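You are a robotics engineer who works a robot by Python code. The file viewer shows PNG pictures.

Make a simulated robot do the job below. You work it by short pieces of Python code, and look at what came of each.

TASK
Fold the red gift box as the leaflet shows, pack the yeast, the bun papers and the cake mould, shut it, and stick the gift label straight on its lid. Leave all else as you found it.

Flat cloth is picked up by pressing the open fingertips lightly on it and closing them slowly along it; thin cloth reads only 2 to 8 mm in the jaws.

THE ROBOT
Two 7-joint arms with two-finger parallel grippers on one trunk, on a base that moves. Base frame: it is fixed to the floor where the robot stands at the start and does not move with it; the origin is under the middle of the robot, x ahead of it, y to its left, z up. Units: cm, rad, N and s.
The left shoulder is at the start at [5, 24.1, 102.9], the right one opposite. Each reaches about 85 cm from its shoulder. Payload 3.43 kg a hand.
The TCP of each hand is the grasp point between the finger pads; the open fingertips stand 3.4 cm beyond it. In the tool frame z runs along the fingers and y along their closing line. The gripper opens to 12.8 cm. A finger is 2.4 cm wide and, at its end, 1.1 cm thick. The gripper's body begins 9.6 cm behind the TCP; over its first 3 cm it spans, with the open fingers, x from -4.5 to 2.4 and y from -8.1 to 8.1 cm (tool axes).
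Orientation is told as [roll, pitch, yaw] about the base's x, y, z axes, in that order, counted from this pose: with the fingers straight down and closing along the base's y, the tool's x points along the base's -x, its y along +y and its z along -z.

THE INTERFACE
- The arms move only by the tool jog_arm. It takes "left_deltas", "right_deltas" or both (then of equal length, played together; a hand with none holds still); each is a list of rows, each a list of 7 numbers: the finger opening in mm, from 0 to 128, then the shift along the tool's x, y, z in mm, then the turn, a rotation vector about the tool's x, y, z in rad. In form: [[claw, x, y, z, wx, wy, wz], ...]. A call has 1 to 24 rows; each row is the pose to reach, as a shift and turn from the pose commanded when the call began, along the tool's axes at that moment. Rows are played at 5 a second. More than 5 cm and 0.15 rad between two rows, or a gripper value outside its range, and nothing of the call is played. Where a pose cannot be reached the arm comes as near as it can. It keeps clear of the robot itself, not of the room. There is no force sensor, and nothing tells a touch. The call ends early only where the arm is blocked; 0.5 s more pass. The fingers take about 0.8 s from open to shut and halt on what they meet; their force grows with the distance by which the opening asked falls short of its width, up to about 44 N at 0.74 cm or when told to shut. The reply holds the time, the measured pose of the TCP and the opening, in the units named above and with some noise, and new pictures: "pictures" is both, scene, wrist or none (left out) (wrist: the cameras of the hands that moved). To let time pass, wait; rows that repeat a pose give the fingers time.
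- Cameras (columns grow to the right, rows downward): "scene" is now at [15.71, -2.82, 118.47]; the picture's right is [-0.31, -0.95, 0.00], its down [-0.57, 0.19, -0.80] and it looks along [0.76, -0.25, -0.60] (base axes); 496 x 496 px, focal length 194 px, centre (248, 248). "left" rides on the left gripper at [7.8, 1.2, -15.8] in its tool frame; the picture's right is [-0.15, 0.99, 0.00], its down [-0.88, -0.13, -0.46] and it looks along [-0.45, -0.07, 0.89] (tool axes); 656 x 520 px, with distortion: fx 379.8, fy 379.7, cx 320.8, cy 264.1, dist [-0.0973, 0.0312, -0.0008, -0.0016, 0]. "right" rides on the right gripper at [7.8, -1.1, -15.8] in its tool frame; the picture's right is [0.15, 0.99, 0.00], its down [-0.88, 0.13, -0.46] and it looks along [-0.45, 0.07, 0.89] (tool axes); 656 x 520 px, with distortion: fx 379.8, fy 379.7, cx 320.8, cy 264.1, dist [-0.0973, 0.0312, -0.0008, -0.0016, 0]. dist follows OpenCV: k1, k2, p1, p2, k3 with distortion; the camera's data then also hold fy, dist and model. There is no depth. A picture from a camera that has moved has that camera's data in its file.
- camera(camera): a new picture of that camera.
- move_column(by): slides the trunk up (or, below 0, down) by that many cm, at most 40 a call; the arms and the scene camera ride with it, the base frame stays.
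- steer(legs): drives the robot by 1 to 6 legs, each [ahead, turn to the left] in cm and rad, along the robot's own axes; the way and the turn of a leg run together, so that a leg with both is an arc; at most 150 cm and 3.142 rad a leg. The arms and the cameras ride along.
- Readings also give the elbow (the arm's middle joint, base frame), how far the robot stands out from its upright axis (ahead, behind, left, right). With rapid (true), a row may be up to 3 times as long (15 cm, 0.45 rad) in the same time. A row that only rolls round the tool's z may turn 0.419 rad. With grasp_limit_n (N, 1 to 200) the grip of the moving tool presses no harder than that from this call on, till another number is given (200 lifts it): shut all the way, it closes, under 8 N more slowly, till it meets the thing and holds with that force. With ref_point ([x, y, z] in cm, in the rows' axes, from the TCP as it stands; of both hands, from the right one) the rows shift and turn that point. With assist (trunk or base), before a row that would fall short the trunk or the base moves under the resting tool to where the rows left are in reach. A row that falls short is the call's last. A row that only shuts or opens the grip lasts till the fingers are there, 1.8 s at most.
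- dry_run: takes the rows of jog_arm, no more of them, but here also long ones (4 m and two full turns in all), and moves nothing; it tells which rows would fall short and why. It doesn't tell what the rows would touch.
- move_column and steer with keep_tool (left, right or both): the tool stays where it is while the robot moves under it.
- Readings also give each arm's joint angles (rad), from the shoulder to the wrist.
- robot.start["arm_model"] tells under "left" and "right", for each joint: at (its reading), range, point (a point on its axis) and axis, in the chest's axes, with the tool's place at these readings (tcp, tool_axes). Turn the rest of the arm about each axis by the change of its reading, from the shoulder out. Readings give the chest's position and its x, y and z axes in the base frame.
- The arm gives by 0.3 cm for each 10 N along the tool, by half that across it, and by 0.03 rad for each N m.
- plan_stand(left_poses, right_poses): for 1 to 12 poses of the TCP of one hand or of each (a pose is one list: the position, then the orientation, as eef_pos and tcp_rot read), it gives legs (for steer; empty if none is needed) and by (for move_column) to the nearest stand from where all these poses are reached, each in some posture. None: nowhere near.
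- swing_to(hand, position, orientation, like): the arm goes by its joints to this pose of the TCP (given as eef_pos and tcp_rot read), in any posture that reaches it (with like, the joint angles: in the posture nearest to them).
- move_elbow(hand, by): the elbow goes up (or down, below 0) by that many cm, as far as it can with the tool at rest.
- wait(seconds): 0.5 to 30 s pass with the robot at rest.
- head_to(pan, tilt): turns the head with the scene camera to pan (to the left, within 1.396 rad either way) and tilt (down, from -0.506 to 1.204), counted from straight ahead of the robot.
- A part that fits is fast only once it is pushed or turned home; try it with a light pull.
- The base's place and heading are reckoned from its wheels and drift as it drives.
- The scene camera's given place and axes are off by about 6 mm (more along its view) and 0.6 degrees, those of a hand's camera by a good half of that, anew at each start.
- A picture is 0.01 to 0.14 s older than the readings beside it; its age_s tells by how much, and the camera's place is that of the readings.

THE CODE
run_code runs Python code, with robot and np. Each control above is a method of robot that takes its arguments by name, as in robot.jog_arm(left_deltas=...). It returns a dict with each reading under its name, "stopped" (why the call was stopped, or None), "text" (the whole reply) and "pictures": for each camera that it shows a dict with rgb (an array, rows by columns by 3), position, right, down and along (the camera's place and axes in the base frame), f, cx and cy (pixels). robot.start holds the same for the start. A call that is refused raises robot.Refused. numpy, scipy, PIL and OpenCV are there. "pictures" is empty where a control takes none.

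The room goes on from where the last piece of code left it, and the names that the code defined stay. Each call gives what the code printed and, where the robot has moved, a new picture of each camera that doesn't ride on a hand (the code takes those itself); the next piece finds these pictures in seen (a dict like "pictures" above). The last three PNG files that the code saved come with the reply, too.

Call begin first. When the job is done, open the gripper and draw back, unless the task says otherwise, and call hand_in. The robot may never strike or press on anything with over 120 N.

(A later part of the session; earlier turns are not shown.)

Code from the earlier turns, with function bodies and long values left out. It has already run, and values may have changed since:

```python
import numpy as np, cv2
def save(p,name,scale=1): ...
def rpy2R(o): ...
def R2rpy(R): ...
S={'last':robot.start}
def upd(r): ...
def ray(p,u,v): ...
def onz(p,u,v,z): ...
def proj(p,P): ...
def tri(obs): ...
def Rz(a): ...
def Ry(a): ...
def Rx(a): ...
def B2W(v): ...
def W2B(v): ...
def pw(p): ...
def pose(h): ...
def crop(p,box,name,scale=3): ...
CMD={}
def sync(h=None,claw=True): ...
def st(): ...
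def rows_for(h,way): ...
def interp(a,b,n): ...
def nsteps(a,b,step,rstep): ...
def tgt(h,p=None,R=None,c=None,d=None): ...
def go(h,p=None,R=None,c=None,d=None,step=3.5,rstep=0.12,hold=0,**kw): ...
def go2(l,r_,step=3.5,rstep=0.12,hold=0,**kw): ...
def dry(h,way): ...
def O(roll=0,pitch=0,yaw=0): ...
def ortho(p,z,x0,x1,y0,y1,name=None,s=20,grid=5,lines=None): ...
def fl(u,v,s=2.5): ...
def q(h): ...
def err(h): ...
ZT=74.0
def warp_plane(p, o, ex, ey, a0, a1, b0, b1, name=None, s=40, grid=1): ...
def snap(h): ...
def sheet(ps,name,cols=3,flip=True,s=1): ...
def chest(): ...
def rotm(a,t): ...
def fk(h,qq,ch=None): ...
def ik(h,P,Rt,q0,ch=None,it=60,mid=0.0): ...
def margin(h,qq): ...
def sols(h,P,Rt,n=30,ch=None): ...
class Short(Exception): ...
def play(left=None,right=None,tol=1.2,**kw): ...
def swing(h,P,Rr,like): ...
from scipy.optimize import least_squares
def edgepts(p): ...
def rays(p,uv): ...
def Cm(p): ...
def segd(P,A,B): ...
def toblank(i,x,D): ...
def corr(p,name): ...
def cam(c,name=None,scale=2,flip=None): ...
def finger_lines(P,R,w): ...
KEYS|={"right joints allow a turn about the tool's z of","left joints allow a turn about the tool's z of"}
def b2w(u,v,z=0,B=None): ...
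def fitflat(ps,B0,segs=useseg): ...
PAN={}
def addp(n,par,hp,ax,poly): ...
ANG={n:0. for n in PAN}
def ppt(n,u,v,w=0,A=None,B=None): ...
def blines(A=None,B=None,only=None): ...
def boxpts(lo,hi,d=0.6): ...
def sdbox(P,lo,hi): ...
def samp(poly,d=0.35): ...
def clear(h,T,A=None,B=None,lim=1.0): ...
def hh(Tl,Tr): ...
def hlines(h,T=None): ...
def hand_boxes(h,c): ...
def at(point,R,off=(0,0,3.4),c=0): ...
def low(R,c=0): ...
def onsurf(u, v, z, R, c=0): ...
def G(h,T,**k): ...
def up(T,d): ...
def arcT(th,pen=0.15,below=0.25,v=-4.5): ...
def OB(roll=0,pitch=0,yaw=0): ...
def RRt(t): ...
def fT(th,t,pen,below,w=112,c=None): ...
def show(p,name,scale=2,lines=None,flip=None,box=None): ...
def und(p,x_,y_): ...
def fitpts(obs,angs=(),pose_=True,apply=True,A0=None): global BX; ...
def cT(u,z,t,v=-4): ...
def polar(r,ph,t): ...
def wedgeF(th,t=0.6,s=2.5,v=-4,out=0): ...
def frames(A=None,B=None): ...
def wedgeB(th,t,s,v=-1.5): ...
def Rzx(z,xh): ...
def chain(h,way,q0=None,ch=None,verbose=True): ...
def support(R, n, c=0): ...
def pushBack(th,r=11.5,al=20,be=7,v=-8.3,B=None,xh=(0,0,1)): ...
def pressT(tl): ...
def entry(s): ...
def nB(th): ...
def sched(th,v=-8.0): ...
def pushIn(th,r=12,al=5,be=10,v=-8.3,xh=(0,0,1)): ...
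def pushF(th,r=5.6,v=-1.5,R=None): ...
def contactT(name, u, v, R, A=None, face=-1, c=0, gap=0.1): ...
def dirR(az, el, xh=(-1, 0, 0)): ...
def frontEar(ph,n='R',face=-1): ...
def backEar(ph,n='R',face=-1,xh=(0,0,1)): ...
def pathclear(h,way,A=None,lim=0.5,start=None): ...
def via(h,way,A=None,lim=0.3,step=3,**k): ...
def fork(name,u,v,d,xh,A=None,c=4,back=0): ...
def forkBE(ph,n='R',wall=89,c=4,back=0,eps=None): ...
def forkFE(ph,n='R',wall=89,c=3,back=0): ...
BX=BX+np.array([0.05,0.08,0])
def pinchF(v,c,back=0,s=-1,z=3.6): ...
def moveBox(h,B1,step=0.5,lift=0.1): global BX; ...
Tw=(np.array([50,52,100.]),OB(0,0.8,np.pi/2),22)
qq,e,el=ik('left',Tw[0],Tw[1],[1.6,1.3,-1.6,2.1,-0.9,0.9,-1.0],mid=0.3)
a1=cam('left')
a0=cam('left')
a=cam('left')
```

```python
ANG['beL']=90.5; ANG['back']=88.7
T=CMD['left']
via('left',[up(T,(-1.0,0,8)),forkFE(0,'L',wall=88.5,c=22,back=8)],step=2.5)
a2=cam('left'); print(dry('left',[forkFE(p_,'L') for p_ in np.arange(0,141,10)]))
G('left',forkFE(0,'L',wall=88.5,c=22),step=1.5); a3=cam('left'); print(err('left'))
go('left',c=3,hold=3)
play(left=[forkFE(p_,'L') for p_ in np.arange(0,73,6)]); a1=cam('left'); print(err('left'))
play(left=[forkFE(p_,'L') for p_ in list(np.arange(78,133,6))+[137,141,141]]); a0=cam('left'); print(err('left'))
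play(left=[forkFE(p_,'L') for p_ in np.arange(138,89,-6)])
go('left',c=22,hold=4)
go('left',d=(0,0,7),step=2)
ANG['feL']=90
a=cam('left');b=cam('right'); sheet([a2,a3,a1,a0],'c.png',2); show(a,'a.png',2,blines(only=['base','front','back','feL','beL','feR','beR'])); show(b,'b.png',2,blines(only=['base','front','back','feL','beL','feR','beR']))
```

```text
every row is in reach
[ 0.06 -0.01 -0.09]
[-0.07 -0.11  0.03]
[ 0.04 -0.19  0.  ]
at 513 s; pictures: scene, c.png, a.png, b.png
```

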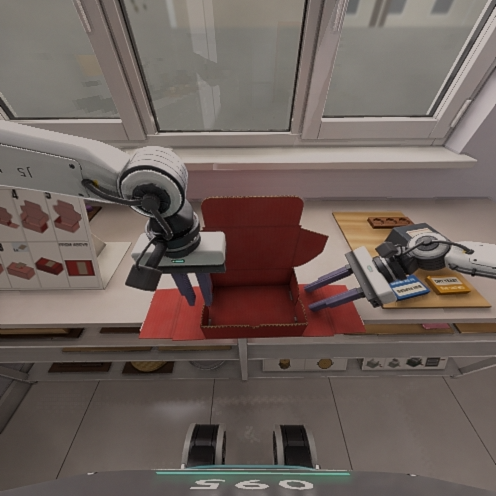

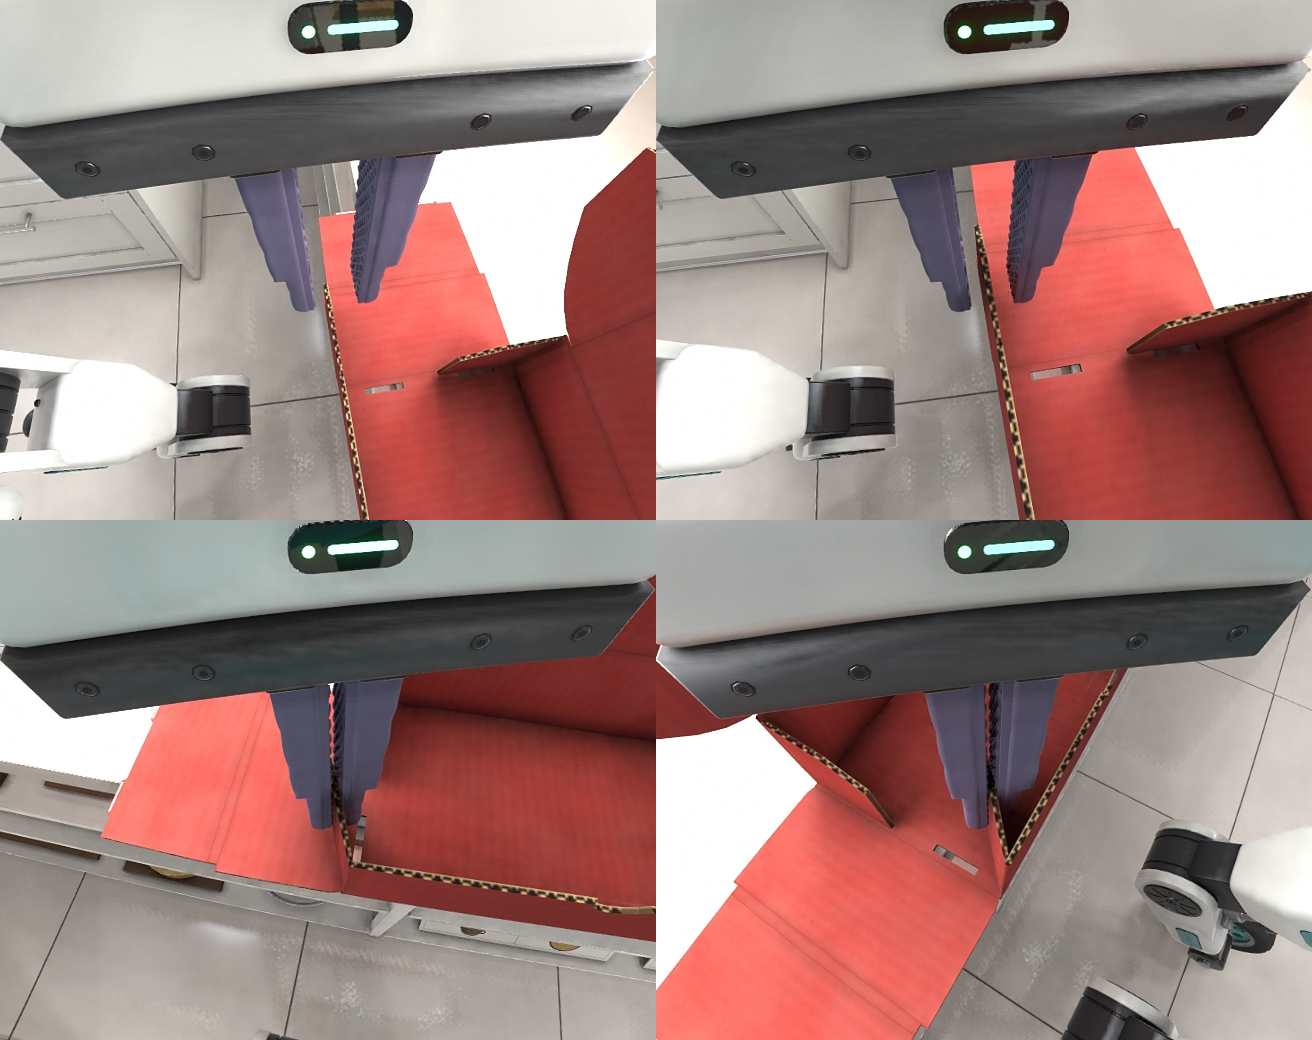

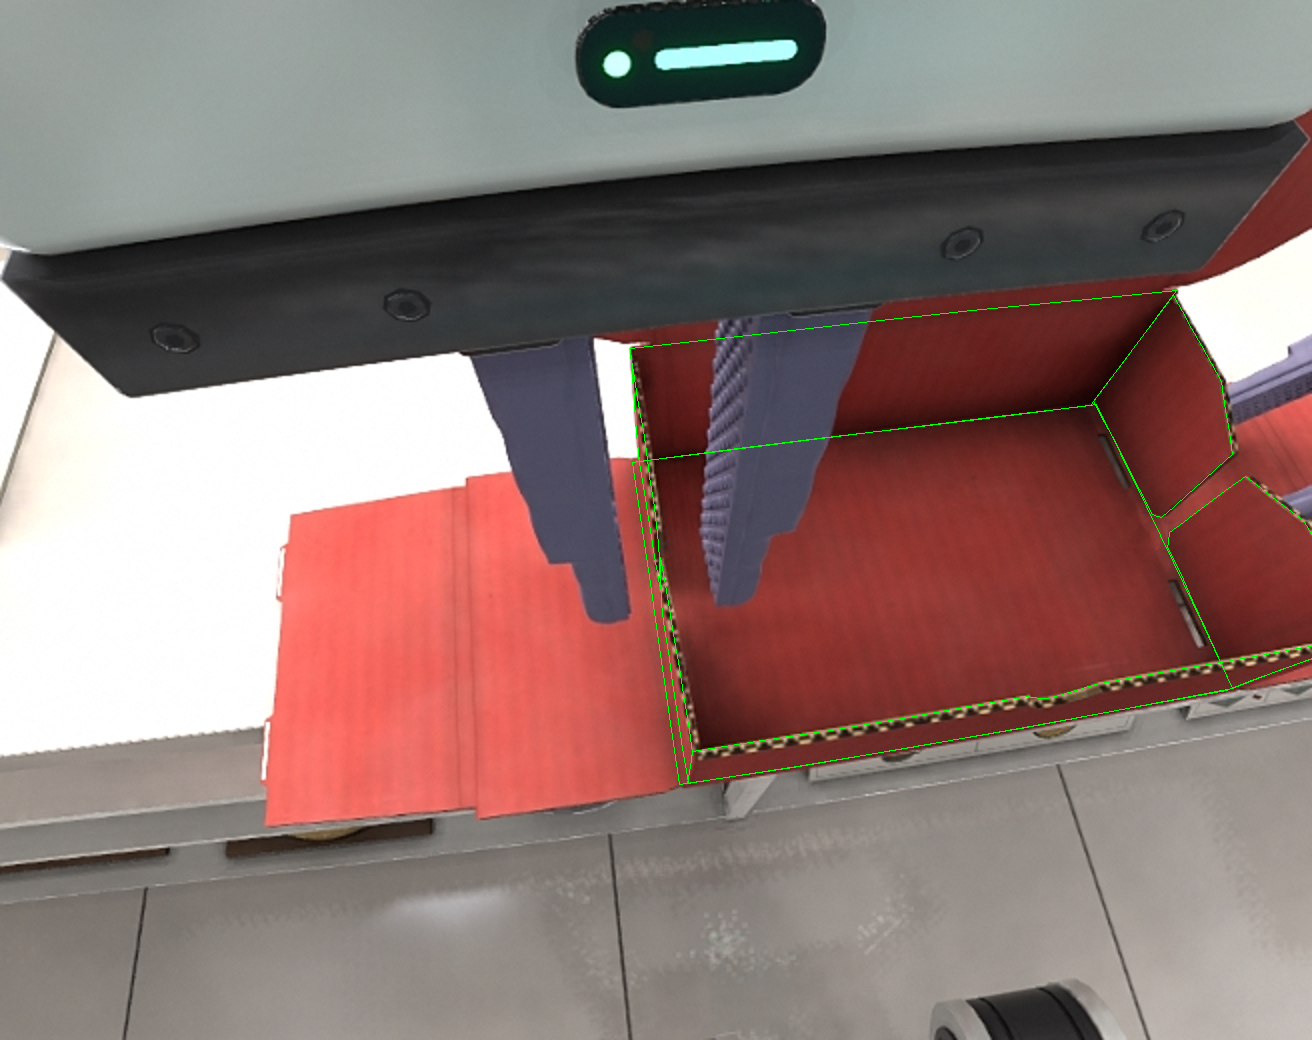

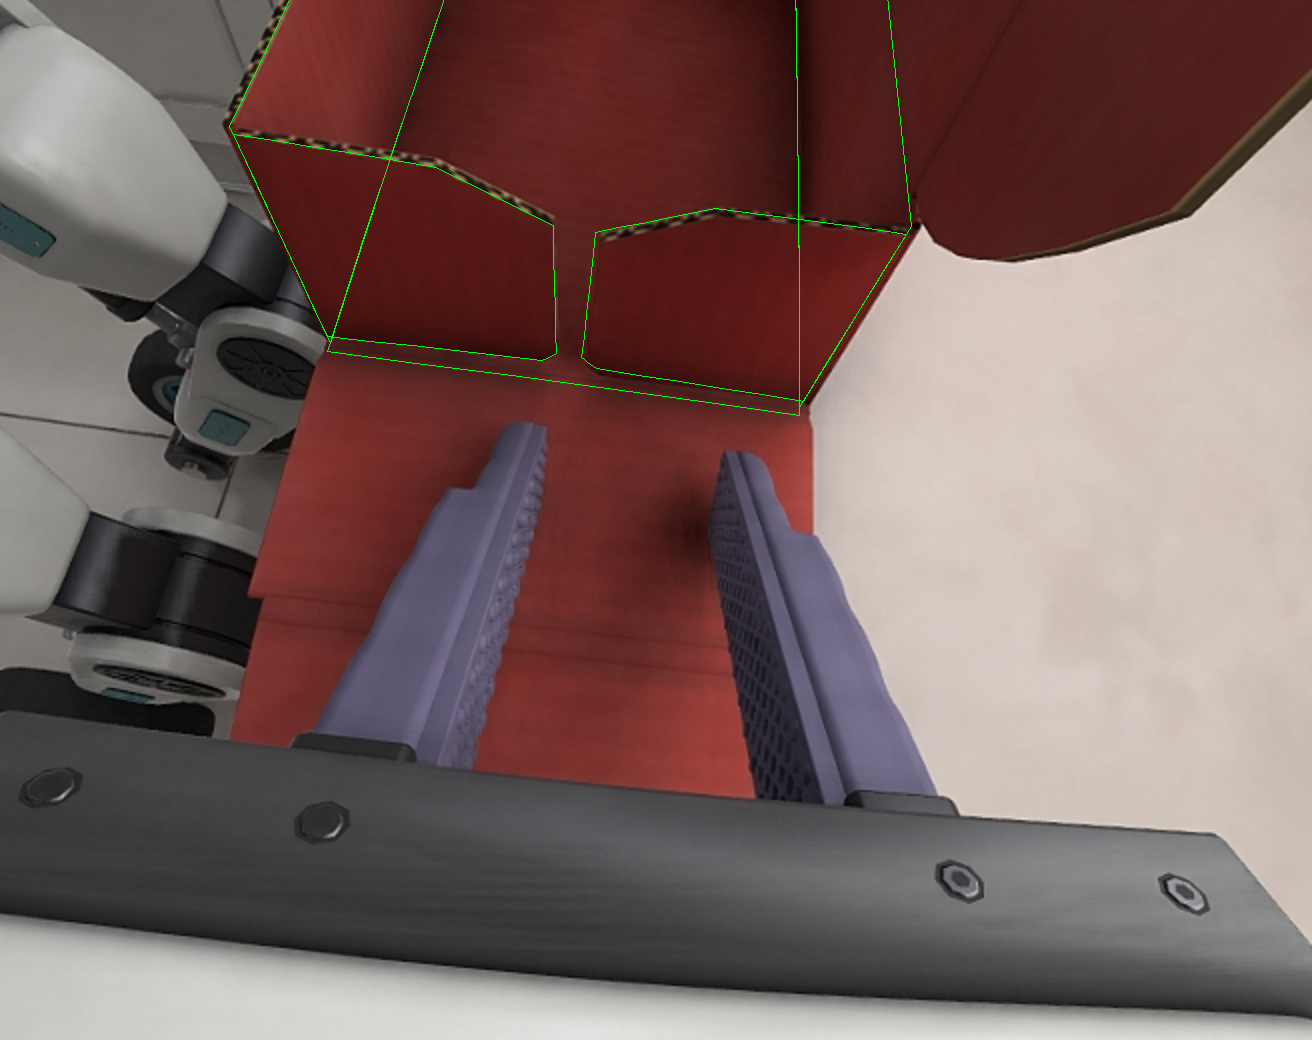

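```python
def holdBase(h,u=1.5,v=2.5,lean=0.68,c=50):
    s=1 if h=='left' else -1
    return onsurf(u,s*v,0.2,OB(0,lean,s*np.pi/2),c)
def wedgeS(th,n='L',psi=48,s_=3.0,u=-5.4,out=0):
    s=1 if n=='L' else -1; R=OB(0,np.radians(psi),s*np.pi/2); a_=np.radians(th); L=15.75
    if th<=90-psi: return at(b2w(u,s*(11.35+(L+out)*np.cos(a_)),L*np.sin(a_)),R,(1.2,0,3.4-s_),0)
    r=L-s_; return at(b2w(u,s*(11.35+r*np.cos(a_)+0.1*np.sin(a_)),0.1+r*np.sin(a_)),R,(1.2,0,3.4),0)
THR=holdBase('right')
print(clear('right',THR,lim=2.5))
for th in (-4,20,42,65,88):
    T=wedgeS(th); print(th,T[0],T[0]-23.6*T[1][:,2],clear('left',T,{'sideL':max(th,0)},lim=2),hh(T,THR))
T0=wedgeS(-3); Tpre=up(T0,-4.5*T0[1][:,2]+[0,0.6,0])
print(Tpre[0]-23.6*Tpre[1][:,2],dry('left',[up(Tpre,5),Tpre]+[wedgeS(t_) for t_ in np.arange(-3,89,10)]))
go('right',d=(0,0,1.2),step=0.6)
via('right',[up(CMD['right'],(-1.5,-1,10)),up(THR,9),up(THR,0.7)],step=2.5); G('right',up(THR,-0.45),step=0.3); print(err('right'))
```

```text
{'base': ('f+', 0.06), 'back': ('F+', 1.48), 'lid': ('body', -1.01), 'feR': ('F-', 1.42), 'beR': ('F+', 1.29), 'wingR': ('body', -1.09), 'table': ('f+', 0.2)}
-4 [54.54 59.05 72.28] [54.19 76.58 88.07] {'innerL': ('f+', 0.87), 'table': ('f+', -4.89)} (26.92, 'f-', 'f-')
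20 [54.56 58.14 78.76] [54.21 75.67 94.55] {'innerL': ('f+', 0.03), 'table': ('f+', 1.6)} (25.64, 'f-', 'f-')
42 [54.62 55.04 83.91] [54.27 72.58 99.71] {'innerL': ('f+', -0.03)} (23.51, 'f-', 'f-')
65 [54.7  51.05 87.04] [ 54.35  68.58 102.83] {'innerL': ('f-', -0.02)} (21.03, 'f-', 'f-')
88 [54.8  46.11 88.23] [ 54.45  63.65 104.02] {'innerL': ('f+', 0.01)} (17.61, 'f-', 'f-')
[54.12 80.54 91.35] every row is in reach
NOT CLEAR ((-1.09, 'wingR', 'body', 2), (10.0, 'body', 'cam', 2))
Traceback (most recent call last):
  File "code98", line 16, in <module>
    via('right',[up(CMD['right'],(-1.5,-1,10)),up(THR,9),up(THR,0.7)],step=2.5); G('right',up(THR,-0.45),step=0.3); print(err('right'))
    ~~~^^^^^^^^^^^^^^^^^^^^^^^^^^^^^^^^^^^^^^^^^^^^^^^^^^^^^^^^^^^^^^^^^^^^^^^^
  File "code82", line 15, in via
    if pc[0][0]<lim or pc[1][0]<1.5: print('NOT CLEAR',pc); raise Short()
                                                            ^^^^^^^^^^^^^
Short
at 514 s; pictures: scene
```

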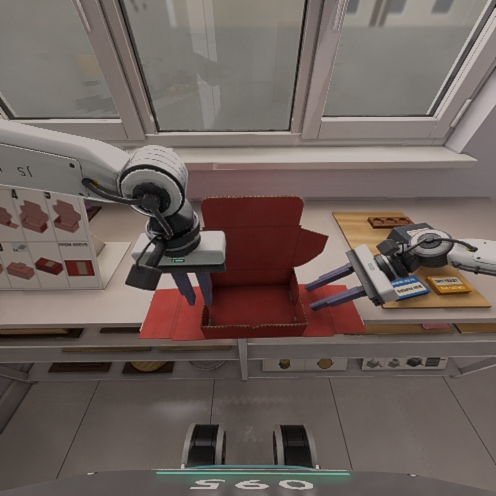

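```python
def holdBase(h,u=0.6,v=2.5,lean=0.68,c=46,az=0.22):
    s=1 if h=='left' else -1
    return onsurf(u,s*v,0.2,OB(0,lean,s*(np.pi/2+az)),c)
THR=holdBase('right'); print(clear('right',THR,lim=2.5))
via('right',[up(CMD['right'],(-2.5,-1,10)),up(THR,9),up(THR,0.7)],step=2.5); G('right',up(THR,-0.45),step=0.3); print(err('right'))
via('left',[(np.array([54,56,92.]),OB(0,0.4,0.9),0),up(Tpre,7),Tpre],lim=-0.9)
a=cam('left'); show(a,'a.png',2,blines(only=['sideL','innerL']))
```

```text
{'base': ('f+', 0.0), 'front': ('body', 1.33), 'lid': ('body', 1.41), 'feR': ('body', 1.48), 'beR': ('F+', 0.85), 'wingR': ('body', 1.43), 'table': ('f+', 0.2)}
[-0.11  0.21  0.38]
NOT CLEAR ((-1.6, 'table', 'f+', 2), (10.77, 'body', 'cam', 0))
Traceback (most recent call last):
  File "code99", line 7, in <module>
    via('left',[(np.array([54,56,92.]),OB(0,0.4,0.9),0),up(Tpre,7),Tpre],lim=-0.9)
    ~~~^^^^^^^^^^^^^^^^^^^^^^^^^^^^^^^^^^^^^^^^^^^^^^^^^^^^^^^^^^^^^^^^^^^^^^^^^^^
  File "code82", line 15, in via
    if pc[0][0]<lim or pc[1][0]<1.5: print('NOT CLEAR',pc); raise Short()
                                                            ^^^^^^^^^^^^^
Short
at 520 s; pictures: scene
```

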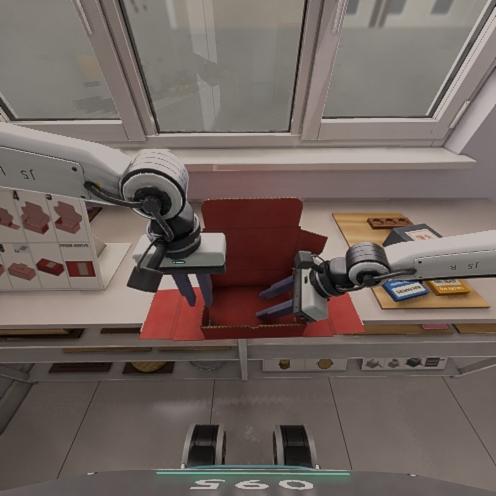

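```python
XE=56.95
_HP={}
def clear(h,T,A=None,B=None,lim=1.0):
    P,R,c=T; F=frames(A,B); out={}; hb=hand_boxes(h,c)
    for n in PAN:
        X=(PAN[n]['pts']@F[n][0].T+F[n][1]-P)@R
        ds={k:sdbox(X,*b_).min()-0.1 for k,b_ in hb.items()}; k=min(ds,key=ds.get)
        if ds[k]<lim: out[n]=(k,round(float(ds[k]),2))
    key=(h,int(round(c)))
    if key not in _HP: _HP[key]={k:boxpts(np.array(b_[0]),np.array(b_[1]),0.8) for k,b_ in hb.items()}
    for nm,lo,hi in OBST:
        zs={k:sdbox(X@R.T+P,lo,hi).min() for k,X in _HP[key].items()}; k=min(zs,key=zs.get)
        if zs[k]<lim: out[nm]=(k,round(float(zs[k]),2))
    return out
OBST=[('table',(XE,-120,60),(112,130,ZT)),('leaf1',(66.3,71.3,74),(86,110,82)),('leaf2',(70.5,71.3,82),(86,110,91)),('leaf3',(76,71.3,91),(86,110,101)),('disp',(70,-28.5,74),(87.5,-13,83.5)),('board',(60,-31.5,74),(103,-2.5,77.3))]
print([clear('left',wedgeS(t_)) for t_ in (-3,)])
via('left',[(np.array([54,56,92.]),OB(0,0.4,0.9),0),up(Tpre,7),Tpre])
G('left',up(wedgeS(-3),(0,0.2,0)),step=1); print(err('left'))
a0=cam('left')
play(left=[wedgeS(t_) for t_ in np.arange(-2,41,3)]); print(err('left'),err('right'))
a=cam('left');b=cam('right'); sheet([a0,a,b],'a.png',2,flip=False)
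```

```text
[{'innerL': ('f+', 0.67), 'table': ('F-', 0.82)}]
[-0.01  0.05 -0.01]
[0.08 0.19 0.08] [-0.08  0.22  0.37]
at 530 s; pictures: scene, a.png
```

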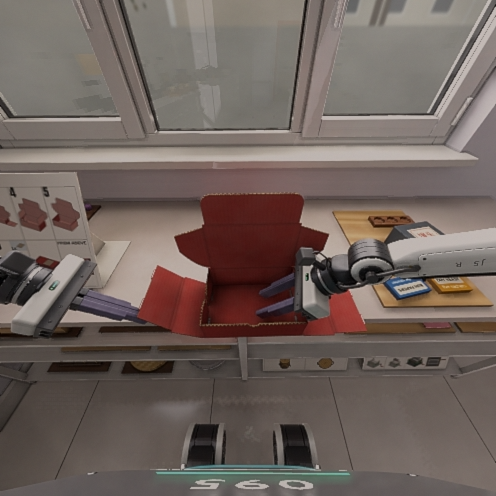

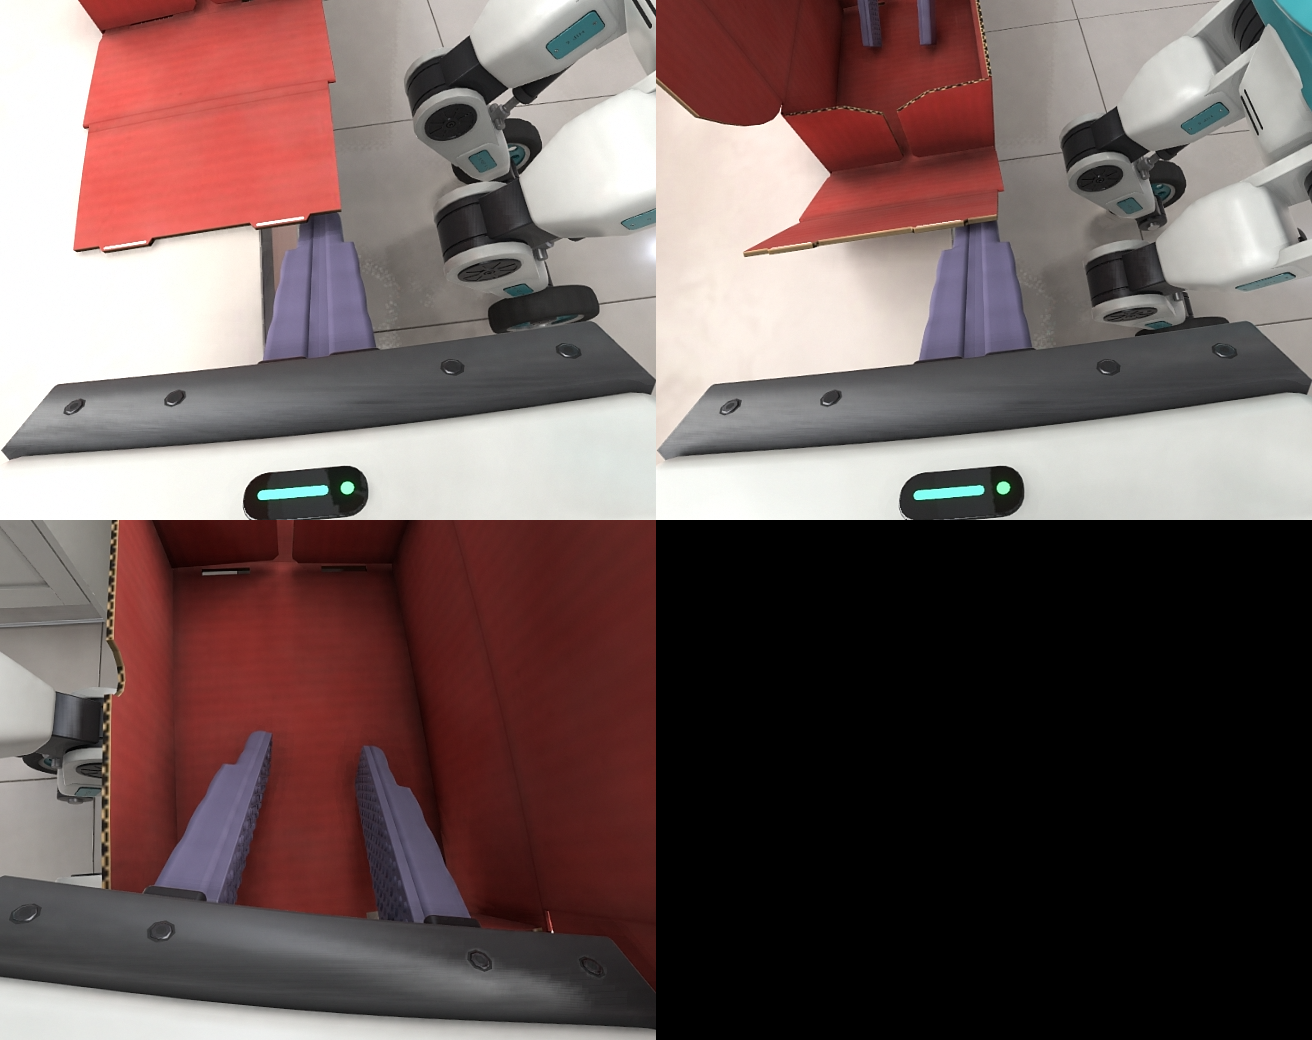

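```python
play(left=[wedgeS(t_) for t_ in np.arange(43,71,3)]); print(err('left'),err('right'))
a1=cam('left')
play(left=[wedgeS(t_) for t_ in np.arange(73,92,3)]); print(err('left'),err('right'))
a0=cam('left'); ps0=cam('scene')
play(left=[wedgeS(t_) for t_ in np.arange(86,44,-5)]); go('left',d=(0,2.5,0))
a=cam('left'); ps=cam('scene'); show(a0,'a.png',2); show(a,'b.png',2); show(ps,'c.png',5,box=(120,190,330,350))
```

```text
[ 0.03 -0.13 -0.09] [-0.08  0.22  0.37]
[-0.17  0.03  0.02] [-0.08  0.22  0.37]
at 537 s; pictures: scene, a.png, b.png, c.png
```

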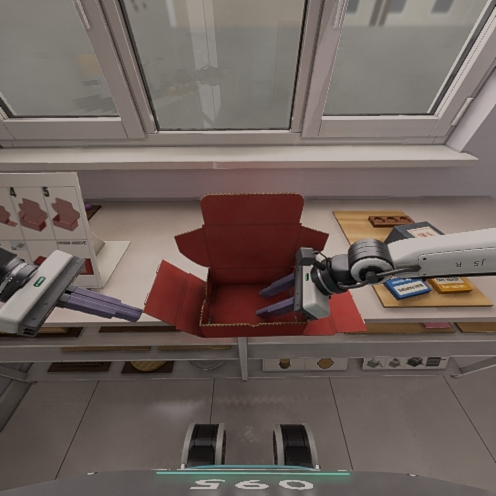

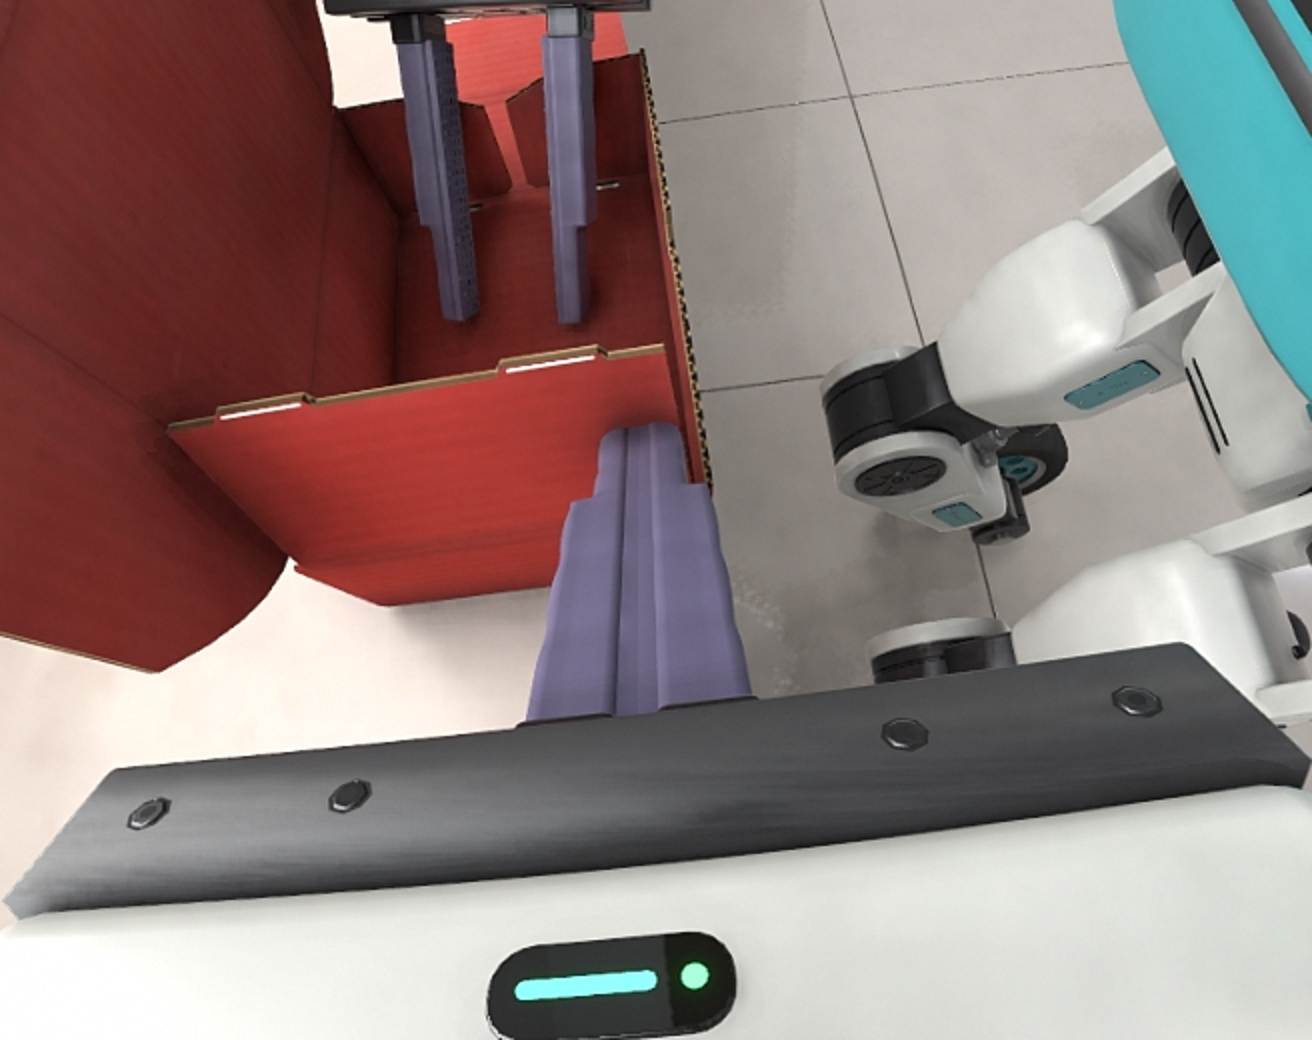

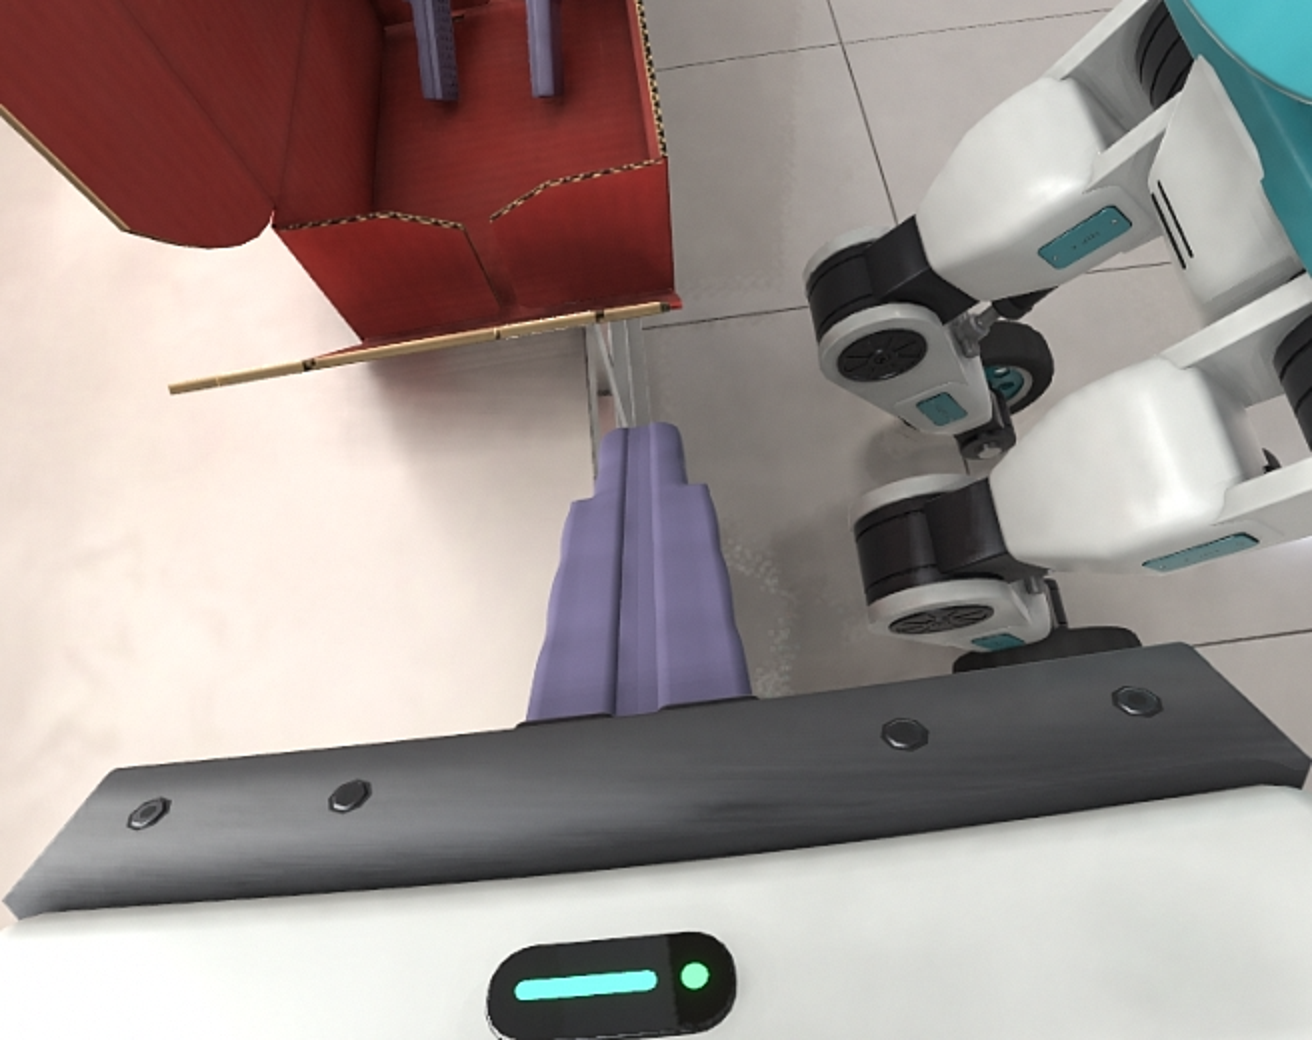

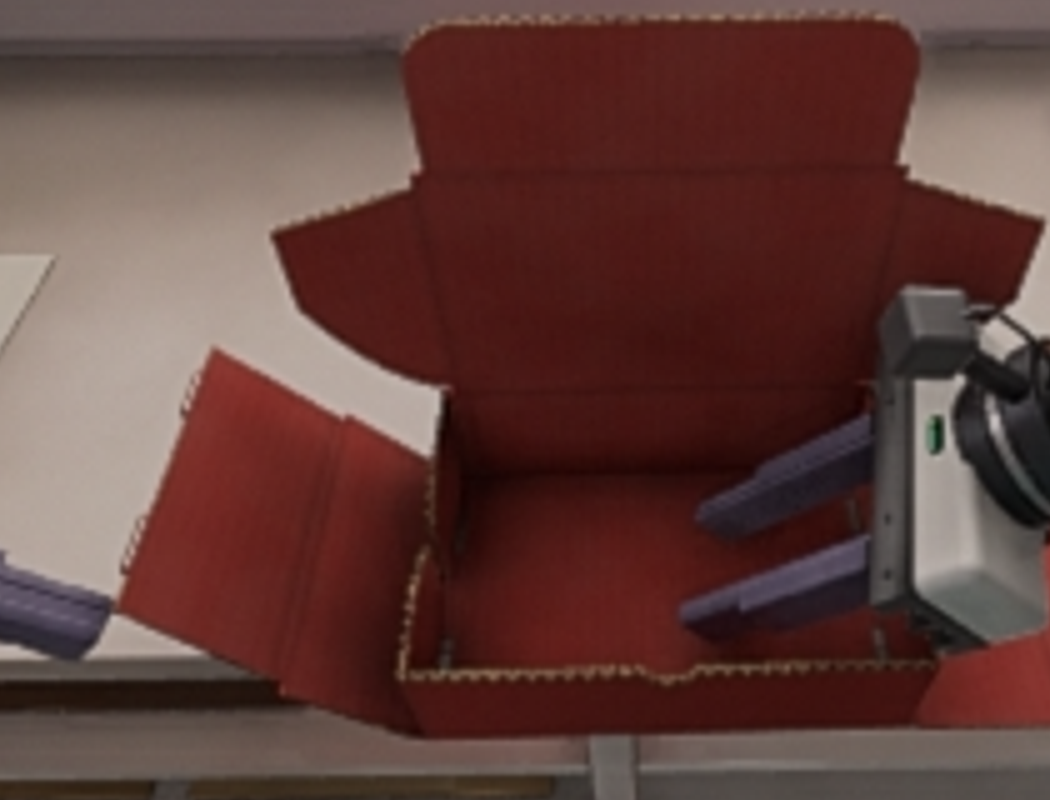

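```python
def fitpts(obs,angs=(),pose_=True,apply=True,A0=None):
    global BX
    A0={**ANG,**(A0 or {})}
    x0=np.r_[BX,[np.radians(A0[n]) for n in angs]]
    uv=[und(o[0],o[4],o[5]) for o in obs]
    def un(x_):
        A={**A0,**{n:float(np.degrees(x_[3+i])) for i,n in enumerate(angs)}}
        for s in 'LR':
            if 'inner'+s in angs and 'strip'+s not in angs: A['strip'+s]=A['inner'+s]
        return A,(x_[:3] if pose_ else BX)
    def res(x_):
        A,B=un(x_); F=frames(A,B); out=[]
        for o,t in zip(obs,uv):
            R,tt=F[o[1]]; P=R@np.array([o[2],o[3],0.0])+tt
            out.append((proj(o[0],P)[0]-t)*np.linalg.norm(P-o[0]['position'])/o[0]['f'])
        return np.r_[np.concatenate(out),0.02*(x_-x0)]
    o=least_squares(res,x0); A,B=un(o.x)
    print('B',np.round(B,3).tolist(),{n:round(A[n],1) for n in angs},'res',np.linalg.norm(o.fun[:2*len(obs)].reshape(-1,2),axis=1))
    if apply: BX=np.array(B); ANG.update(A)
    return A,B
fitpts([(a,'innerL',6.6,26.95,169,390),(a,'innerL',-6.6,26.95,668,305),(a,'beL',12.9,17.8,463,227),(a,'feL',-12.9,17.8,492,219),(a,'front',-14.7,11.05,664,158),(a,'back',14.75,11.05,275,226),(a,'base',7.1,11.35,362,343),
 (ps,'innerL',6.6,26.95,214,346),(ps,'innerL',-6.6,26.95,116,610),(ps,'sideL',7.3,19,347,415),(ps,'sideL',-7.3,19,280,693),(ps,'front',-14.7,-11.05,937,662),(ps,'lid',28.9,-10.3,908,167)],['sideL','innerL','beL','feL','front','back'],A0={'sideL':48,'innerL':4})
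fitpts([(a0,'innerL',6.6,26.95,168,430),(a0,'innerL',-6.6,26.95,662,347),(a0,'sideL',7.3,19,294,570)],['sideL','innerL'],pose_=False,apply=False,A0={'sideL':80});
```

```text
B [60.597, 30.874, 0.021] {'sideL': 49.6, 'innerL': 2.1, 'beL': 89.9, 'feL': 89.5, 'front': 87.3, 'back': 89.2} res [0.1  0.2  0.02 0.13 0.04 0.08 0.3  0.08 0.13 0.07 0.11 0.14 0.16]
B [60.597, 30.874, 0.021] {'sideL': 84.3, 'innerL': 7.9} res [0.09 0.2  0.13]
at 537 s; pictures: none, as the robot has not moved
```

```python
def rollT(n,psi,w,vo=11.55,z=5.2,u=0.0,c=None):
    # pad corner of the outer finger at (u, vo, z)
    s=1 if n=='L' else -1; R=OB(-s*np.radians(psi),0,0)
    T=at(b2w(u,s*vo,z),R,(0,s*w/2,3.4),w*10); return (T[0],T[1],w*10 if c is None else c)
def raiseT(n,th,psi=60,w=5.5,r=12.3):
    # outer corner of the upper finger on the straight flap at angle th
    s=1 if n=='L' else -1; R=OB(-s*np.radians(psi),0,0); a_=np.radians(th)
    return at(b2w(0,s*(11.35+r*np.cos(a_)+0.1*np.sin(a_)),0.1+r*np.sin(a_)),R,(0,-s*(w/2+1.1),3.4),w*10)
def plan2(n):
    A=[raiseT(n,t_) for t_ in np.arange(45,92,4)]
    B=interp(A[-1],rollT(n,60,5.5),6)
    C=[rollT(n,p_,5.5) for p_ in np.arange(56,-1,-4)]
    return A,B,C
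A_,B_,C_=plan2('L')
for T,An in ((A_[0],{}),(A_[-1],{'sideL':85,'innerL':4,'stripL':4}),(B_[-1],{'sideL':90,'innerL':21,'stripL':21}),(C_[8],{'sideL':90,'innerL':48,'stripL':48}),(C_[-1],{'sideL':90,'innerL':60,'stripL':60})):
    print(T[0],T[0]-23.6*T[1][:,2],clear('left',T,An,lim=2),hh(T,CMD['right']))
Tpre=up(A_[0],(0,2.5,0.5)); print(Tpre[0]-23.6*Tpre[1][:,2],clear('left',Tpre,lim=3))
print(dry('left',[up(Tpre,(-4,1,2)),Tpre]+A_[::3]+B_[::2]+C_[::2]+[rollT('L',0,0.8,z=2.3)]))
```

```text
[60.07 55.86 81.16] [59.64 76.29 92.96] {'innerL': ('f-', 1.26)} (22.2, 'f-', 'f-')
[60.25 47.4  84.76] [59.82 67.84 96.56] {'innerL': ('f-', -0.12)} (16.52, 'f-', 'f-')
[60.32 43.99 83.28] [59.89 64.42 95.08] {'feL': ('f+', 0.35), 'beL': ('f+', 0.39), 'sideL': ('f+', 0.15), 'innerL': ('f-', -0.58)} (12.95, 'f-', 'f-')
[60.38 41.29 83.42] [ 60.18  50.89 104.98] {'feL': ('f+', 0.35), 'beL': ('f+', 0.39), 'sideL': ('f+', 0.14), 'stripL': ('f+', 1.12), 'innerL': ('f-', -0.26)} (9.14, 'f-', 'f-')
[60.41 39.67 82.6 ] [ 60.41  39.67 106.2 ] {'feL': ('f+', 0.34), 'beL': ('f+', 0.39), 'sideL': ('f+', 0.1), 'stripL': ('f+', 0.1), 'innerL': ('f-', -0.15)} (6.87, 'body', 'cam')
[59.64 78.79 93.46] {'innerL': ('f-', 2.98), 'table': ('f+', 2.63), 'leaf1': ('body', 2.0)}
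every row is in reach
at 537 s; pictures: scene
```

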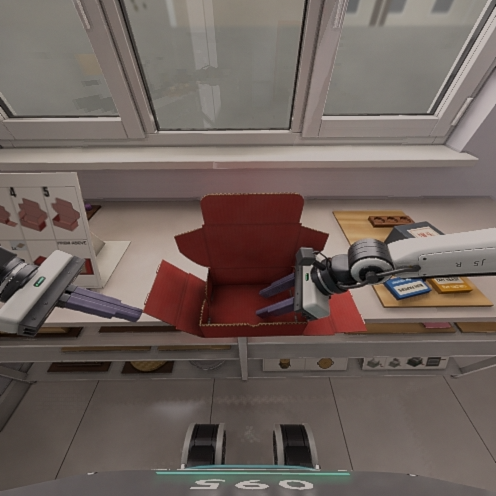

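```python
via('left',[up(CMD['left'],(-1,3,0)),up(Tpre,(-4,1,2)),Tpre,A_[0]],step=2.5)
play(left=A_[1:]); print(err('left'),err('right'))
a1=cam('left')
play(left=B_); print(err('left'),err('right'))
a=cam('left');b=cam('right');ps=cam('scene'); show(a,'a.png',2); show(b,'b.png',1.5); show(ps,'c.png',5,box=(120,190,330,350))
```

```text
MSG: ['stopped in row 2 (left hand): the arm was blocked; the commanded pose is now the measured one']
STOP stopped in row 2 (left hand): the arm was blocked; the commanded pose is now the measured one {'left': array([-3.91,  0.96,  2.26])}
Traceback (most recent call last):
  File "code82", line 21, in via
    for w_ in way: G(h,w_,step=step,**k)
                   ~^^^^^^^^^^^^^^^^^^^^
  File "code30", line 12, in G
    def G(h,T,**k): return go(h,T[0],T[1],T[2],**k)
                           ~~^^^^^^^^^^^^^^^^^^^^^^
  File "code5", line 71, in go
    return play(**{h:w},**kw)
  File "code18", line 20, in play
    raise Short()
Short
at 546 s; pictures: scene
```

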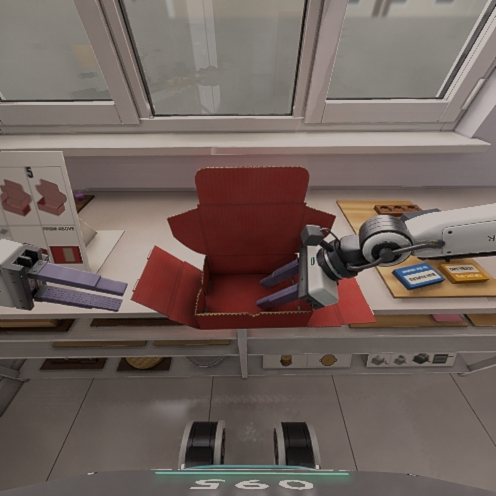

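```python
st(); print(S['last']['text'])
print(fk('left',q('left'))[2])
r=upd(robot.head_to(pan=1.0,tilt=0.7)); ps=cam('scene','a.png',2.5)
```

```text
left p [56.17 59.32 83.92] err [0. 0. 0.] rerr [0.0, 0.0, 0.0] w 5.5 elb [26.14 86.98 99.67] q [ 2.43  1.67 -2.58  1.94 -0.68  1.18 -3.03]
right p [60.58 26.67 77.65] err [-0.15  0.26  0.5 ] rerr [0.013, -0.003, 0.003] w 4.57 elb [ 47.22 -12.86 109.64] q [ 1.93  0.77 -2.23  2.12 -1.36  0.41 -0.27]
chest [ 20.43  31.94 102.25] t 545.7
clock: 545.7
left_eef_pos: [74.5, 33.51, 83.92]
left_tcp_rot: [-1.015, -0.002, -0.327]
left_gripper_width: 5.5
left_joint angles: [2.433, 1.672, -2.576, 1.944, -0.681, 1.18, -3.026]
left_elbow: [57.25, 70.51, 99.67]
right_eef_pos: [66.17, 1.64, 77.65]
right_tcp_rot: [0.0, 0.693, -2.158]
right_gripper_width: 4.57
right_joint angles: [1.934, 0.773, -2.232, 2.122, -1.36, 0.415, -0.271]
right_elbow: [38.78, -29.85, 109.64]
left joints allow a turn about the tool's z of: [0.0, -5.934]
trunk travel left (down, up): [-19.5, 20.6]
robot x, y, heading: [31.05, 21.72, -0.401]
stands out: [45.8, 28.0, 61.0, 51.7]
chest position: [31.04, 21.77, 102.25]
chest axes: [[0.9216, -0.3881, 0.0], [0.3881, 0.9216, -0.0001], [0.0, 0.0001, 1.0]]
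head pan, tilt: [-0.002, 0.801]
stopped in row 2 (left hand): the arm was blocked; the commanded pose is now the measured one
[[ 25.58  49.56 102.25]
 [ 25.64  56.   102.25]
 [ 25.11  65.26 101.53]
 [ 25.84  86.95  99.57]
 [ 35.49  85.76  98.3 ]
 [ 54.69  79.22  96.12]
 [ 55.    74.55  93.23]]
at 547 s; pictures: scene, a.png
```

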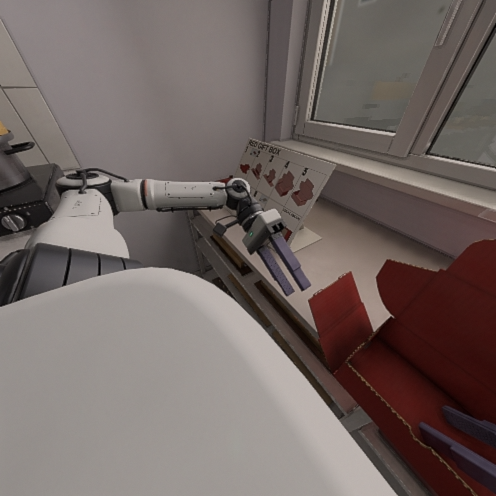

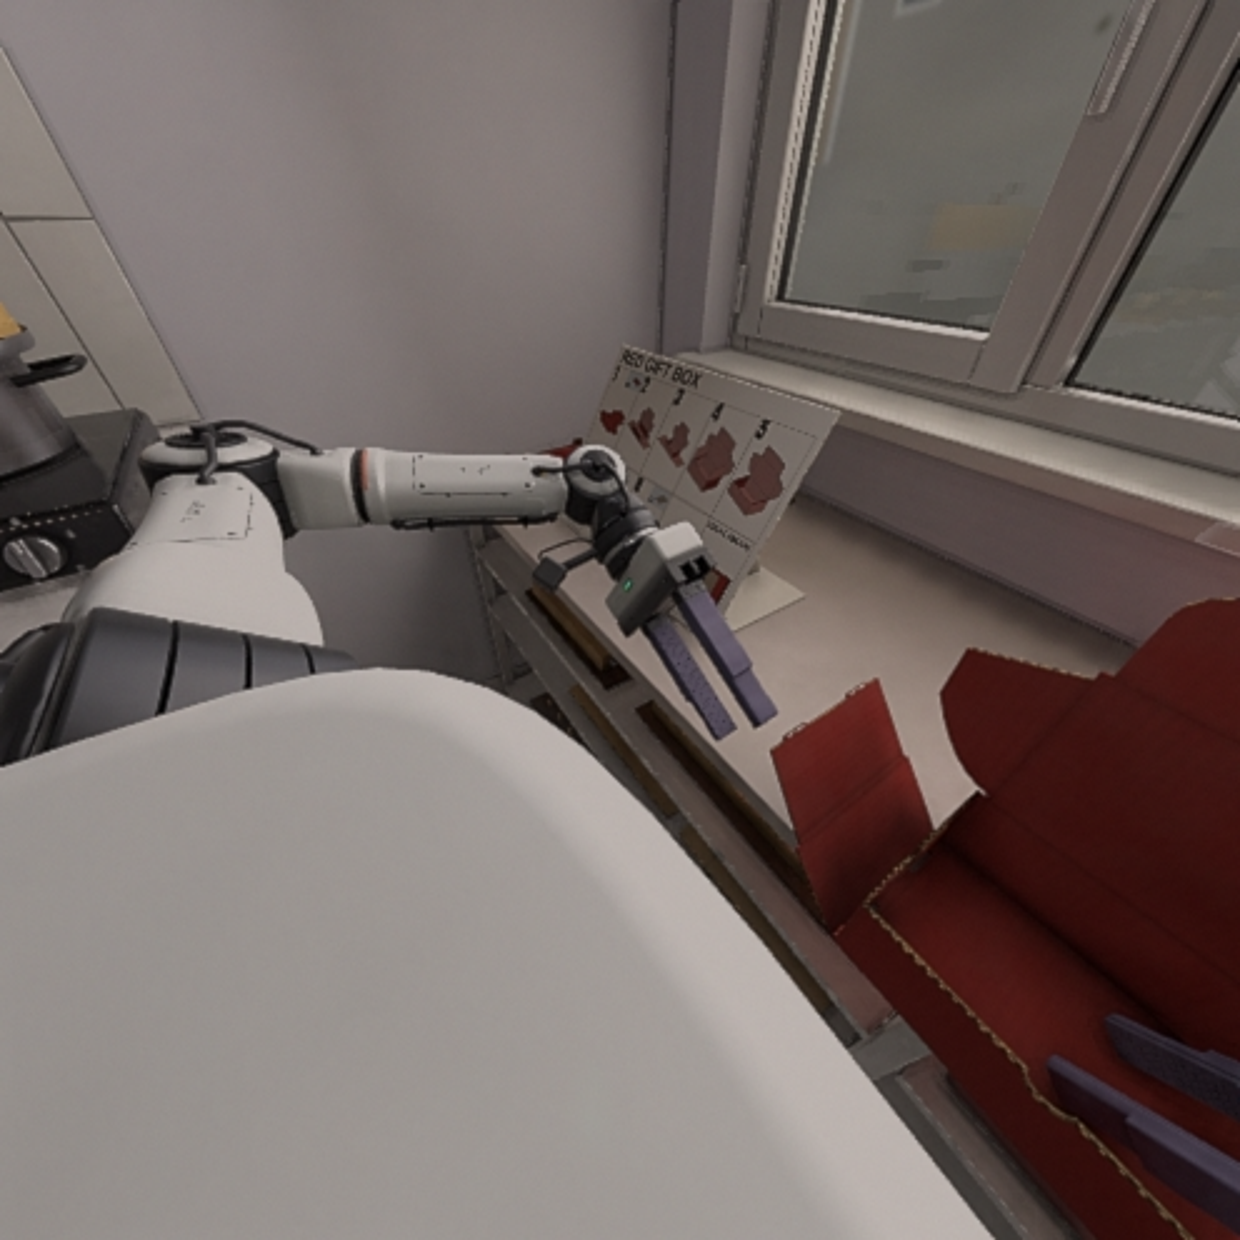

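```python
r=upd(robot.head_to(pan=0,tilt=0.8))
keepR=CMD['right']
r=upd(robot.move_column(by=7,keep_tool='right')); print(r['stopped'],[l for l in r['text'].split('\n') if l.split(':')[0] not in KEYS]); sync('left'); st()
for o in sols('left',A_[0][0],A_[0][1]): print(o)
```

```text
None []
left p [55.99 59.3  90.68] err [0. 0. 0.] rerr [0.0, 0.0, 0.0] w 5.5 elb [ 26.    86.93 106.77] q [ 2.38  1.67 -2.53  1.95 -0.67  1.18 -3.03]
right p [60.77 26.65 77.75] err [0.05 0.23 0.6 ] rerr [0.013, -0.004, 0.001] w 4.57 elb [ 49.97 -11.3  113.22] q [ 1.8   0.69 -2.33  2.04 -1.54  0.26 -0.19]
chest [ 20.47  31.92 108.95] t 550.6
(array([ 0.13,  0.98, -0.16,  1.73,  2.01, -1.4 ,  0.19]), 0.6120120124275299, array([30.06, 81.47, 91.74]))
(array([ 1.82, -0.02,  2.41,  1.73, -1.68, -1.77, -1.5 ]), 0.1532252665882985, array([ 56.12,  56.3 , 115.14]))
(array([-0.99,  2.41, -0.07,  1.73, -2.51, -1.03, -1.09]), 0.15236335875302753, array([ 46.24,  76.55, 119.86]))
(array([ 1.84, -0.01,  2.43,  1.73,  1.44,  1.74,  1.64]), 0.1309428304653215, array([ 56.01,  56.86, 115.62]))
(array([ 0.1 ,  0.84, -0.02,  1.73, -1.26,  1.53, -2.89]), 0.10887845787252504, array([30.03, 79.04, 88.58]))
(array([ 1.37,  1.34, -1.85,  1.73, -0.47,  0.97,  2.91]), 0.09340487283482046, array([ 34.55,  85.67, 106.61]))
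at 551 s; pictures: scene
```

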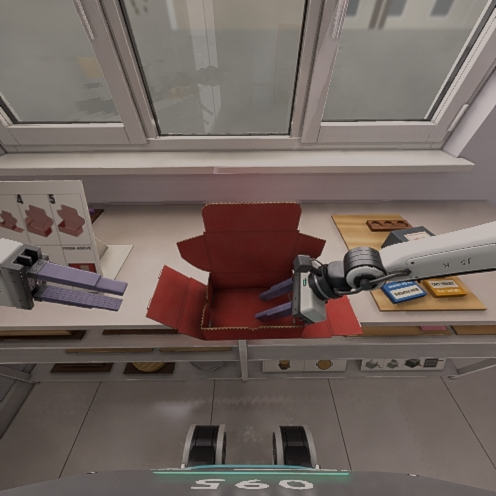

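```python
z0=pose('right')[0][2]; sync('right'); go('right',d=(0,0,0.7),step=0.4); print('rose',pose('right')[0][2]-z0)
Tw=(np.array([54,52,101.]),OB(-0.5,0,0.4),55)
via('left',[Tw]); print(q('left'))
qq,e,el=ik('left',Tw[0],Tw[1],[1.6,1.2,-1.4,2.1,2.1,-1.3,1.0],mid=0.3); print(qq,e,el)
swing('left',Tw[0],Tw[1],qq); st()
chain('left',[up(A_[0],(0,1.5,3)),A_[0],A_[-1],B_[-1],C_[7],C_[-1]]);
```

```text
rose 0.5999999999999943
[ 2.5   1.35 -2.05  2.33 -1.05  1.26 -1.73]
[ 1.71  1.36 -1.2   2.34  2.   -1.41  1.49] 1.1888119925063919e-05 [ 34.13  85.97 111.12]
None [] [ 0.06 -0.06 -0.01]
left p [ 54.06  51.94 100.99] err [ 0.06 -0.06 -0.01] rerr [-0.004, -0.004, -0.001] w 5.5 elb [ 33.76  85.95 111.15] q [ 1.79  1.36 -1.26  2.33  2.02 -1.4   1.48]
right p [60.68 26.72 78.37] err [-0.09  0.07 -0.08] rerr [-0.003, 0.001, -0.001] w 4.57 elb [ 48.8  -12.18 112.48] q [ 1.78  0.73 -2.26  2.06 -1.55  0.33 -0.2 ]
chest [ 20.49  32.03 108.71] t 559.6
   [ 1.01  1.4  -1.34  1.75  2.55 -1.09 -0.09] e 0.00 m 0.32 elb [ 32.33  86.25 105.24]
   [ 0.68  1.32 -1.03  1.73  2.44 -1.07 -0.06] e 0.00 m 0.42 elb [ 32.59  85.66 102.14]
   [ 0.61  1.18 -0.83  1.93  2.18 -0.99  0.32] e 0.00 m 0.59 elb [34.63 84.11 98.68]
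   [ 0.52  1.04 -0.73  1.94  2.   -1.    0.44] e 0.00 m 0.57 elb [35.57 82.09 94.87]
   [ 1.09  0.87 -1.15  2.06  1.53 -1.31  1.12] e 0.00 m 0.46 elb [45.3  78.36 99.49]
   [ 1.53  0.5  -1.61  1.91  1.52 -1.53  1.44] e 0.00 m 0.48 elb [ 53.94  69.   107.61]
at 560 s; pictures: scene
```

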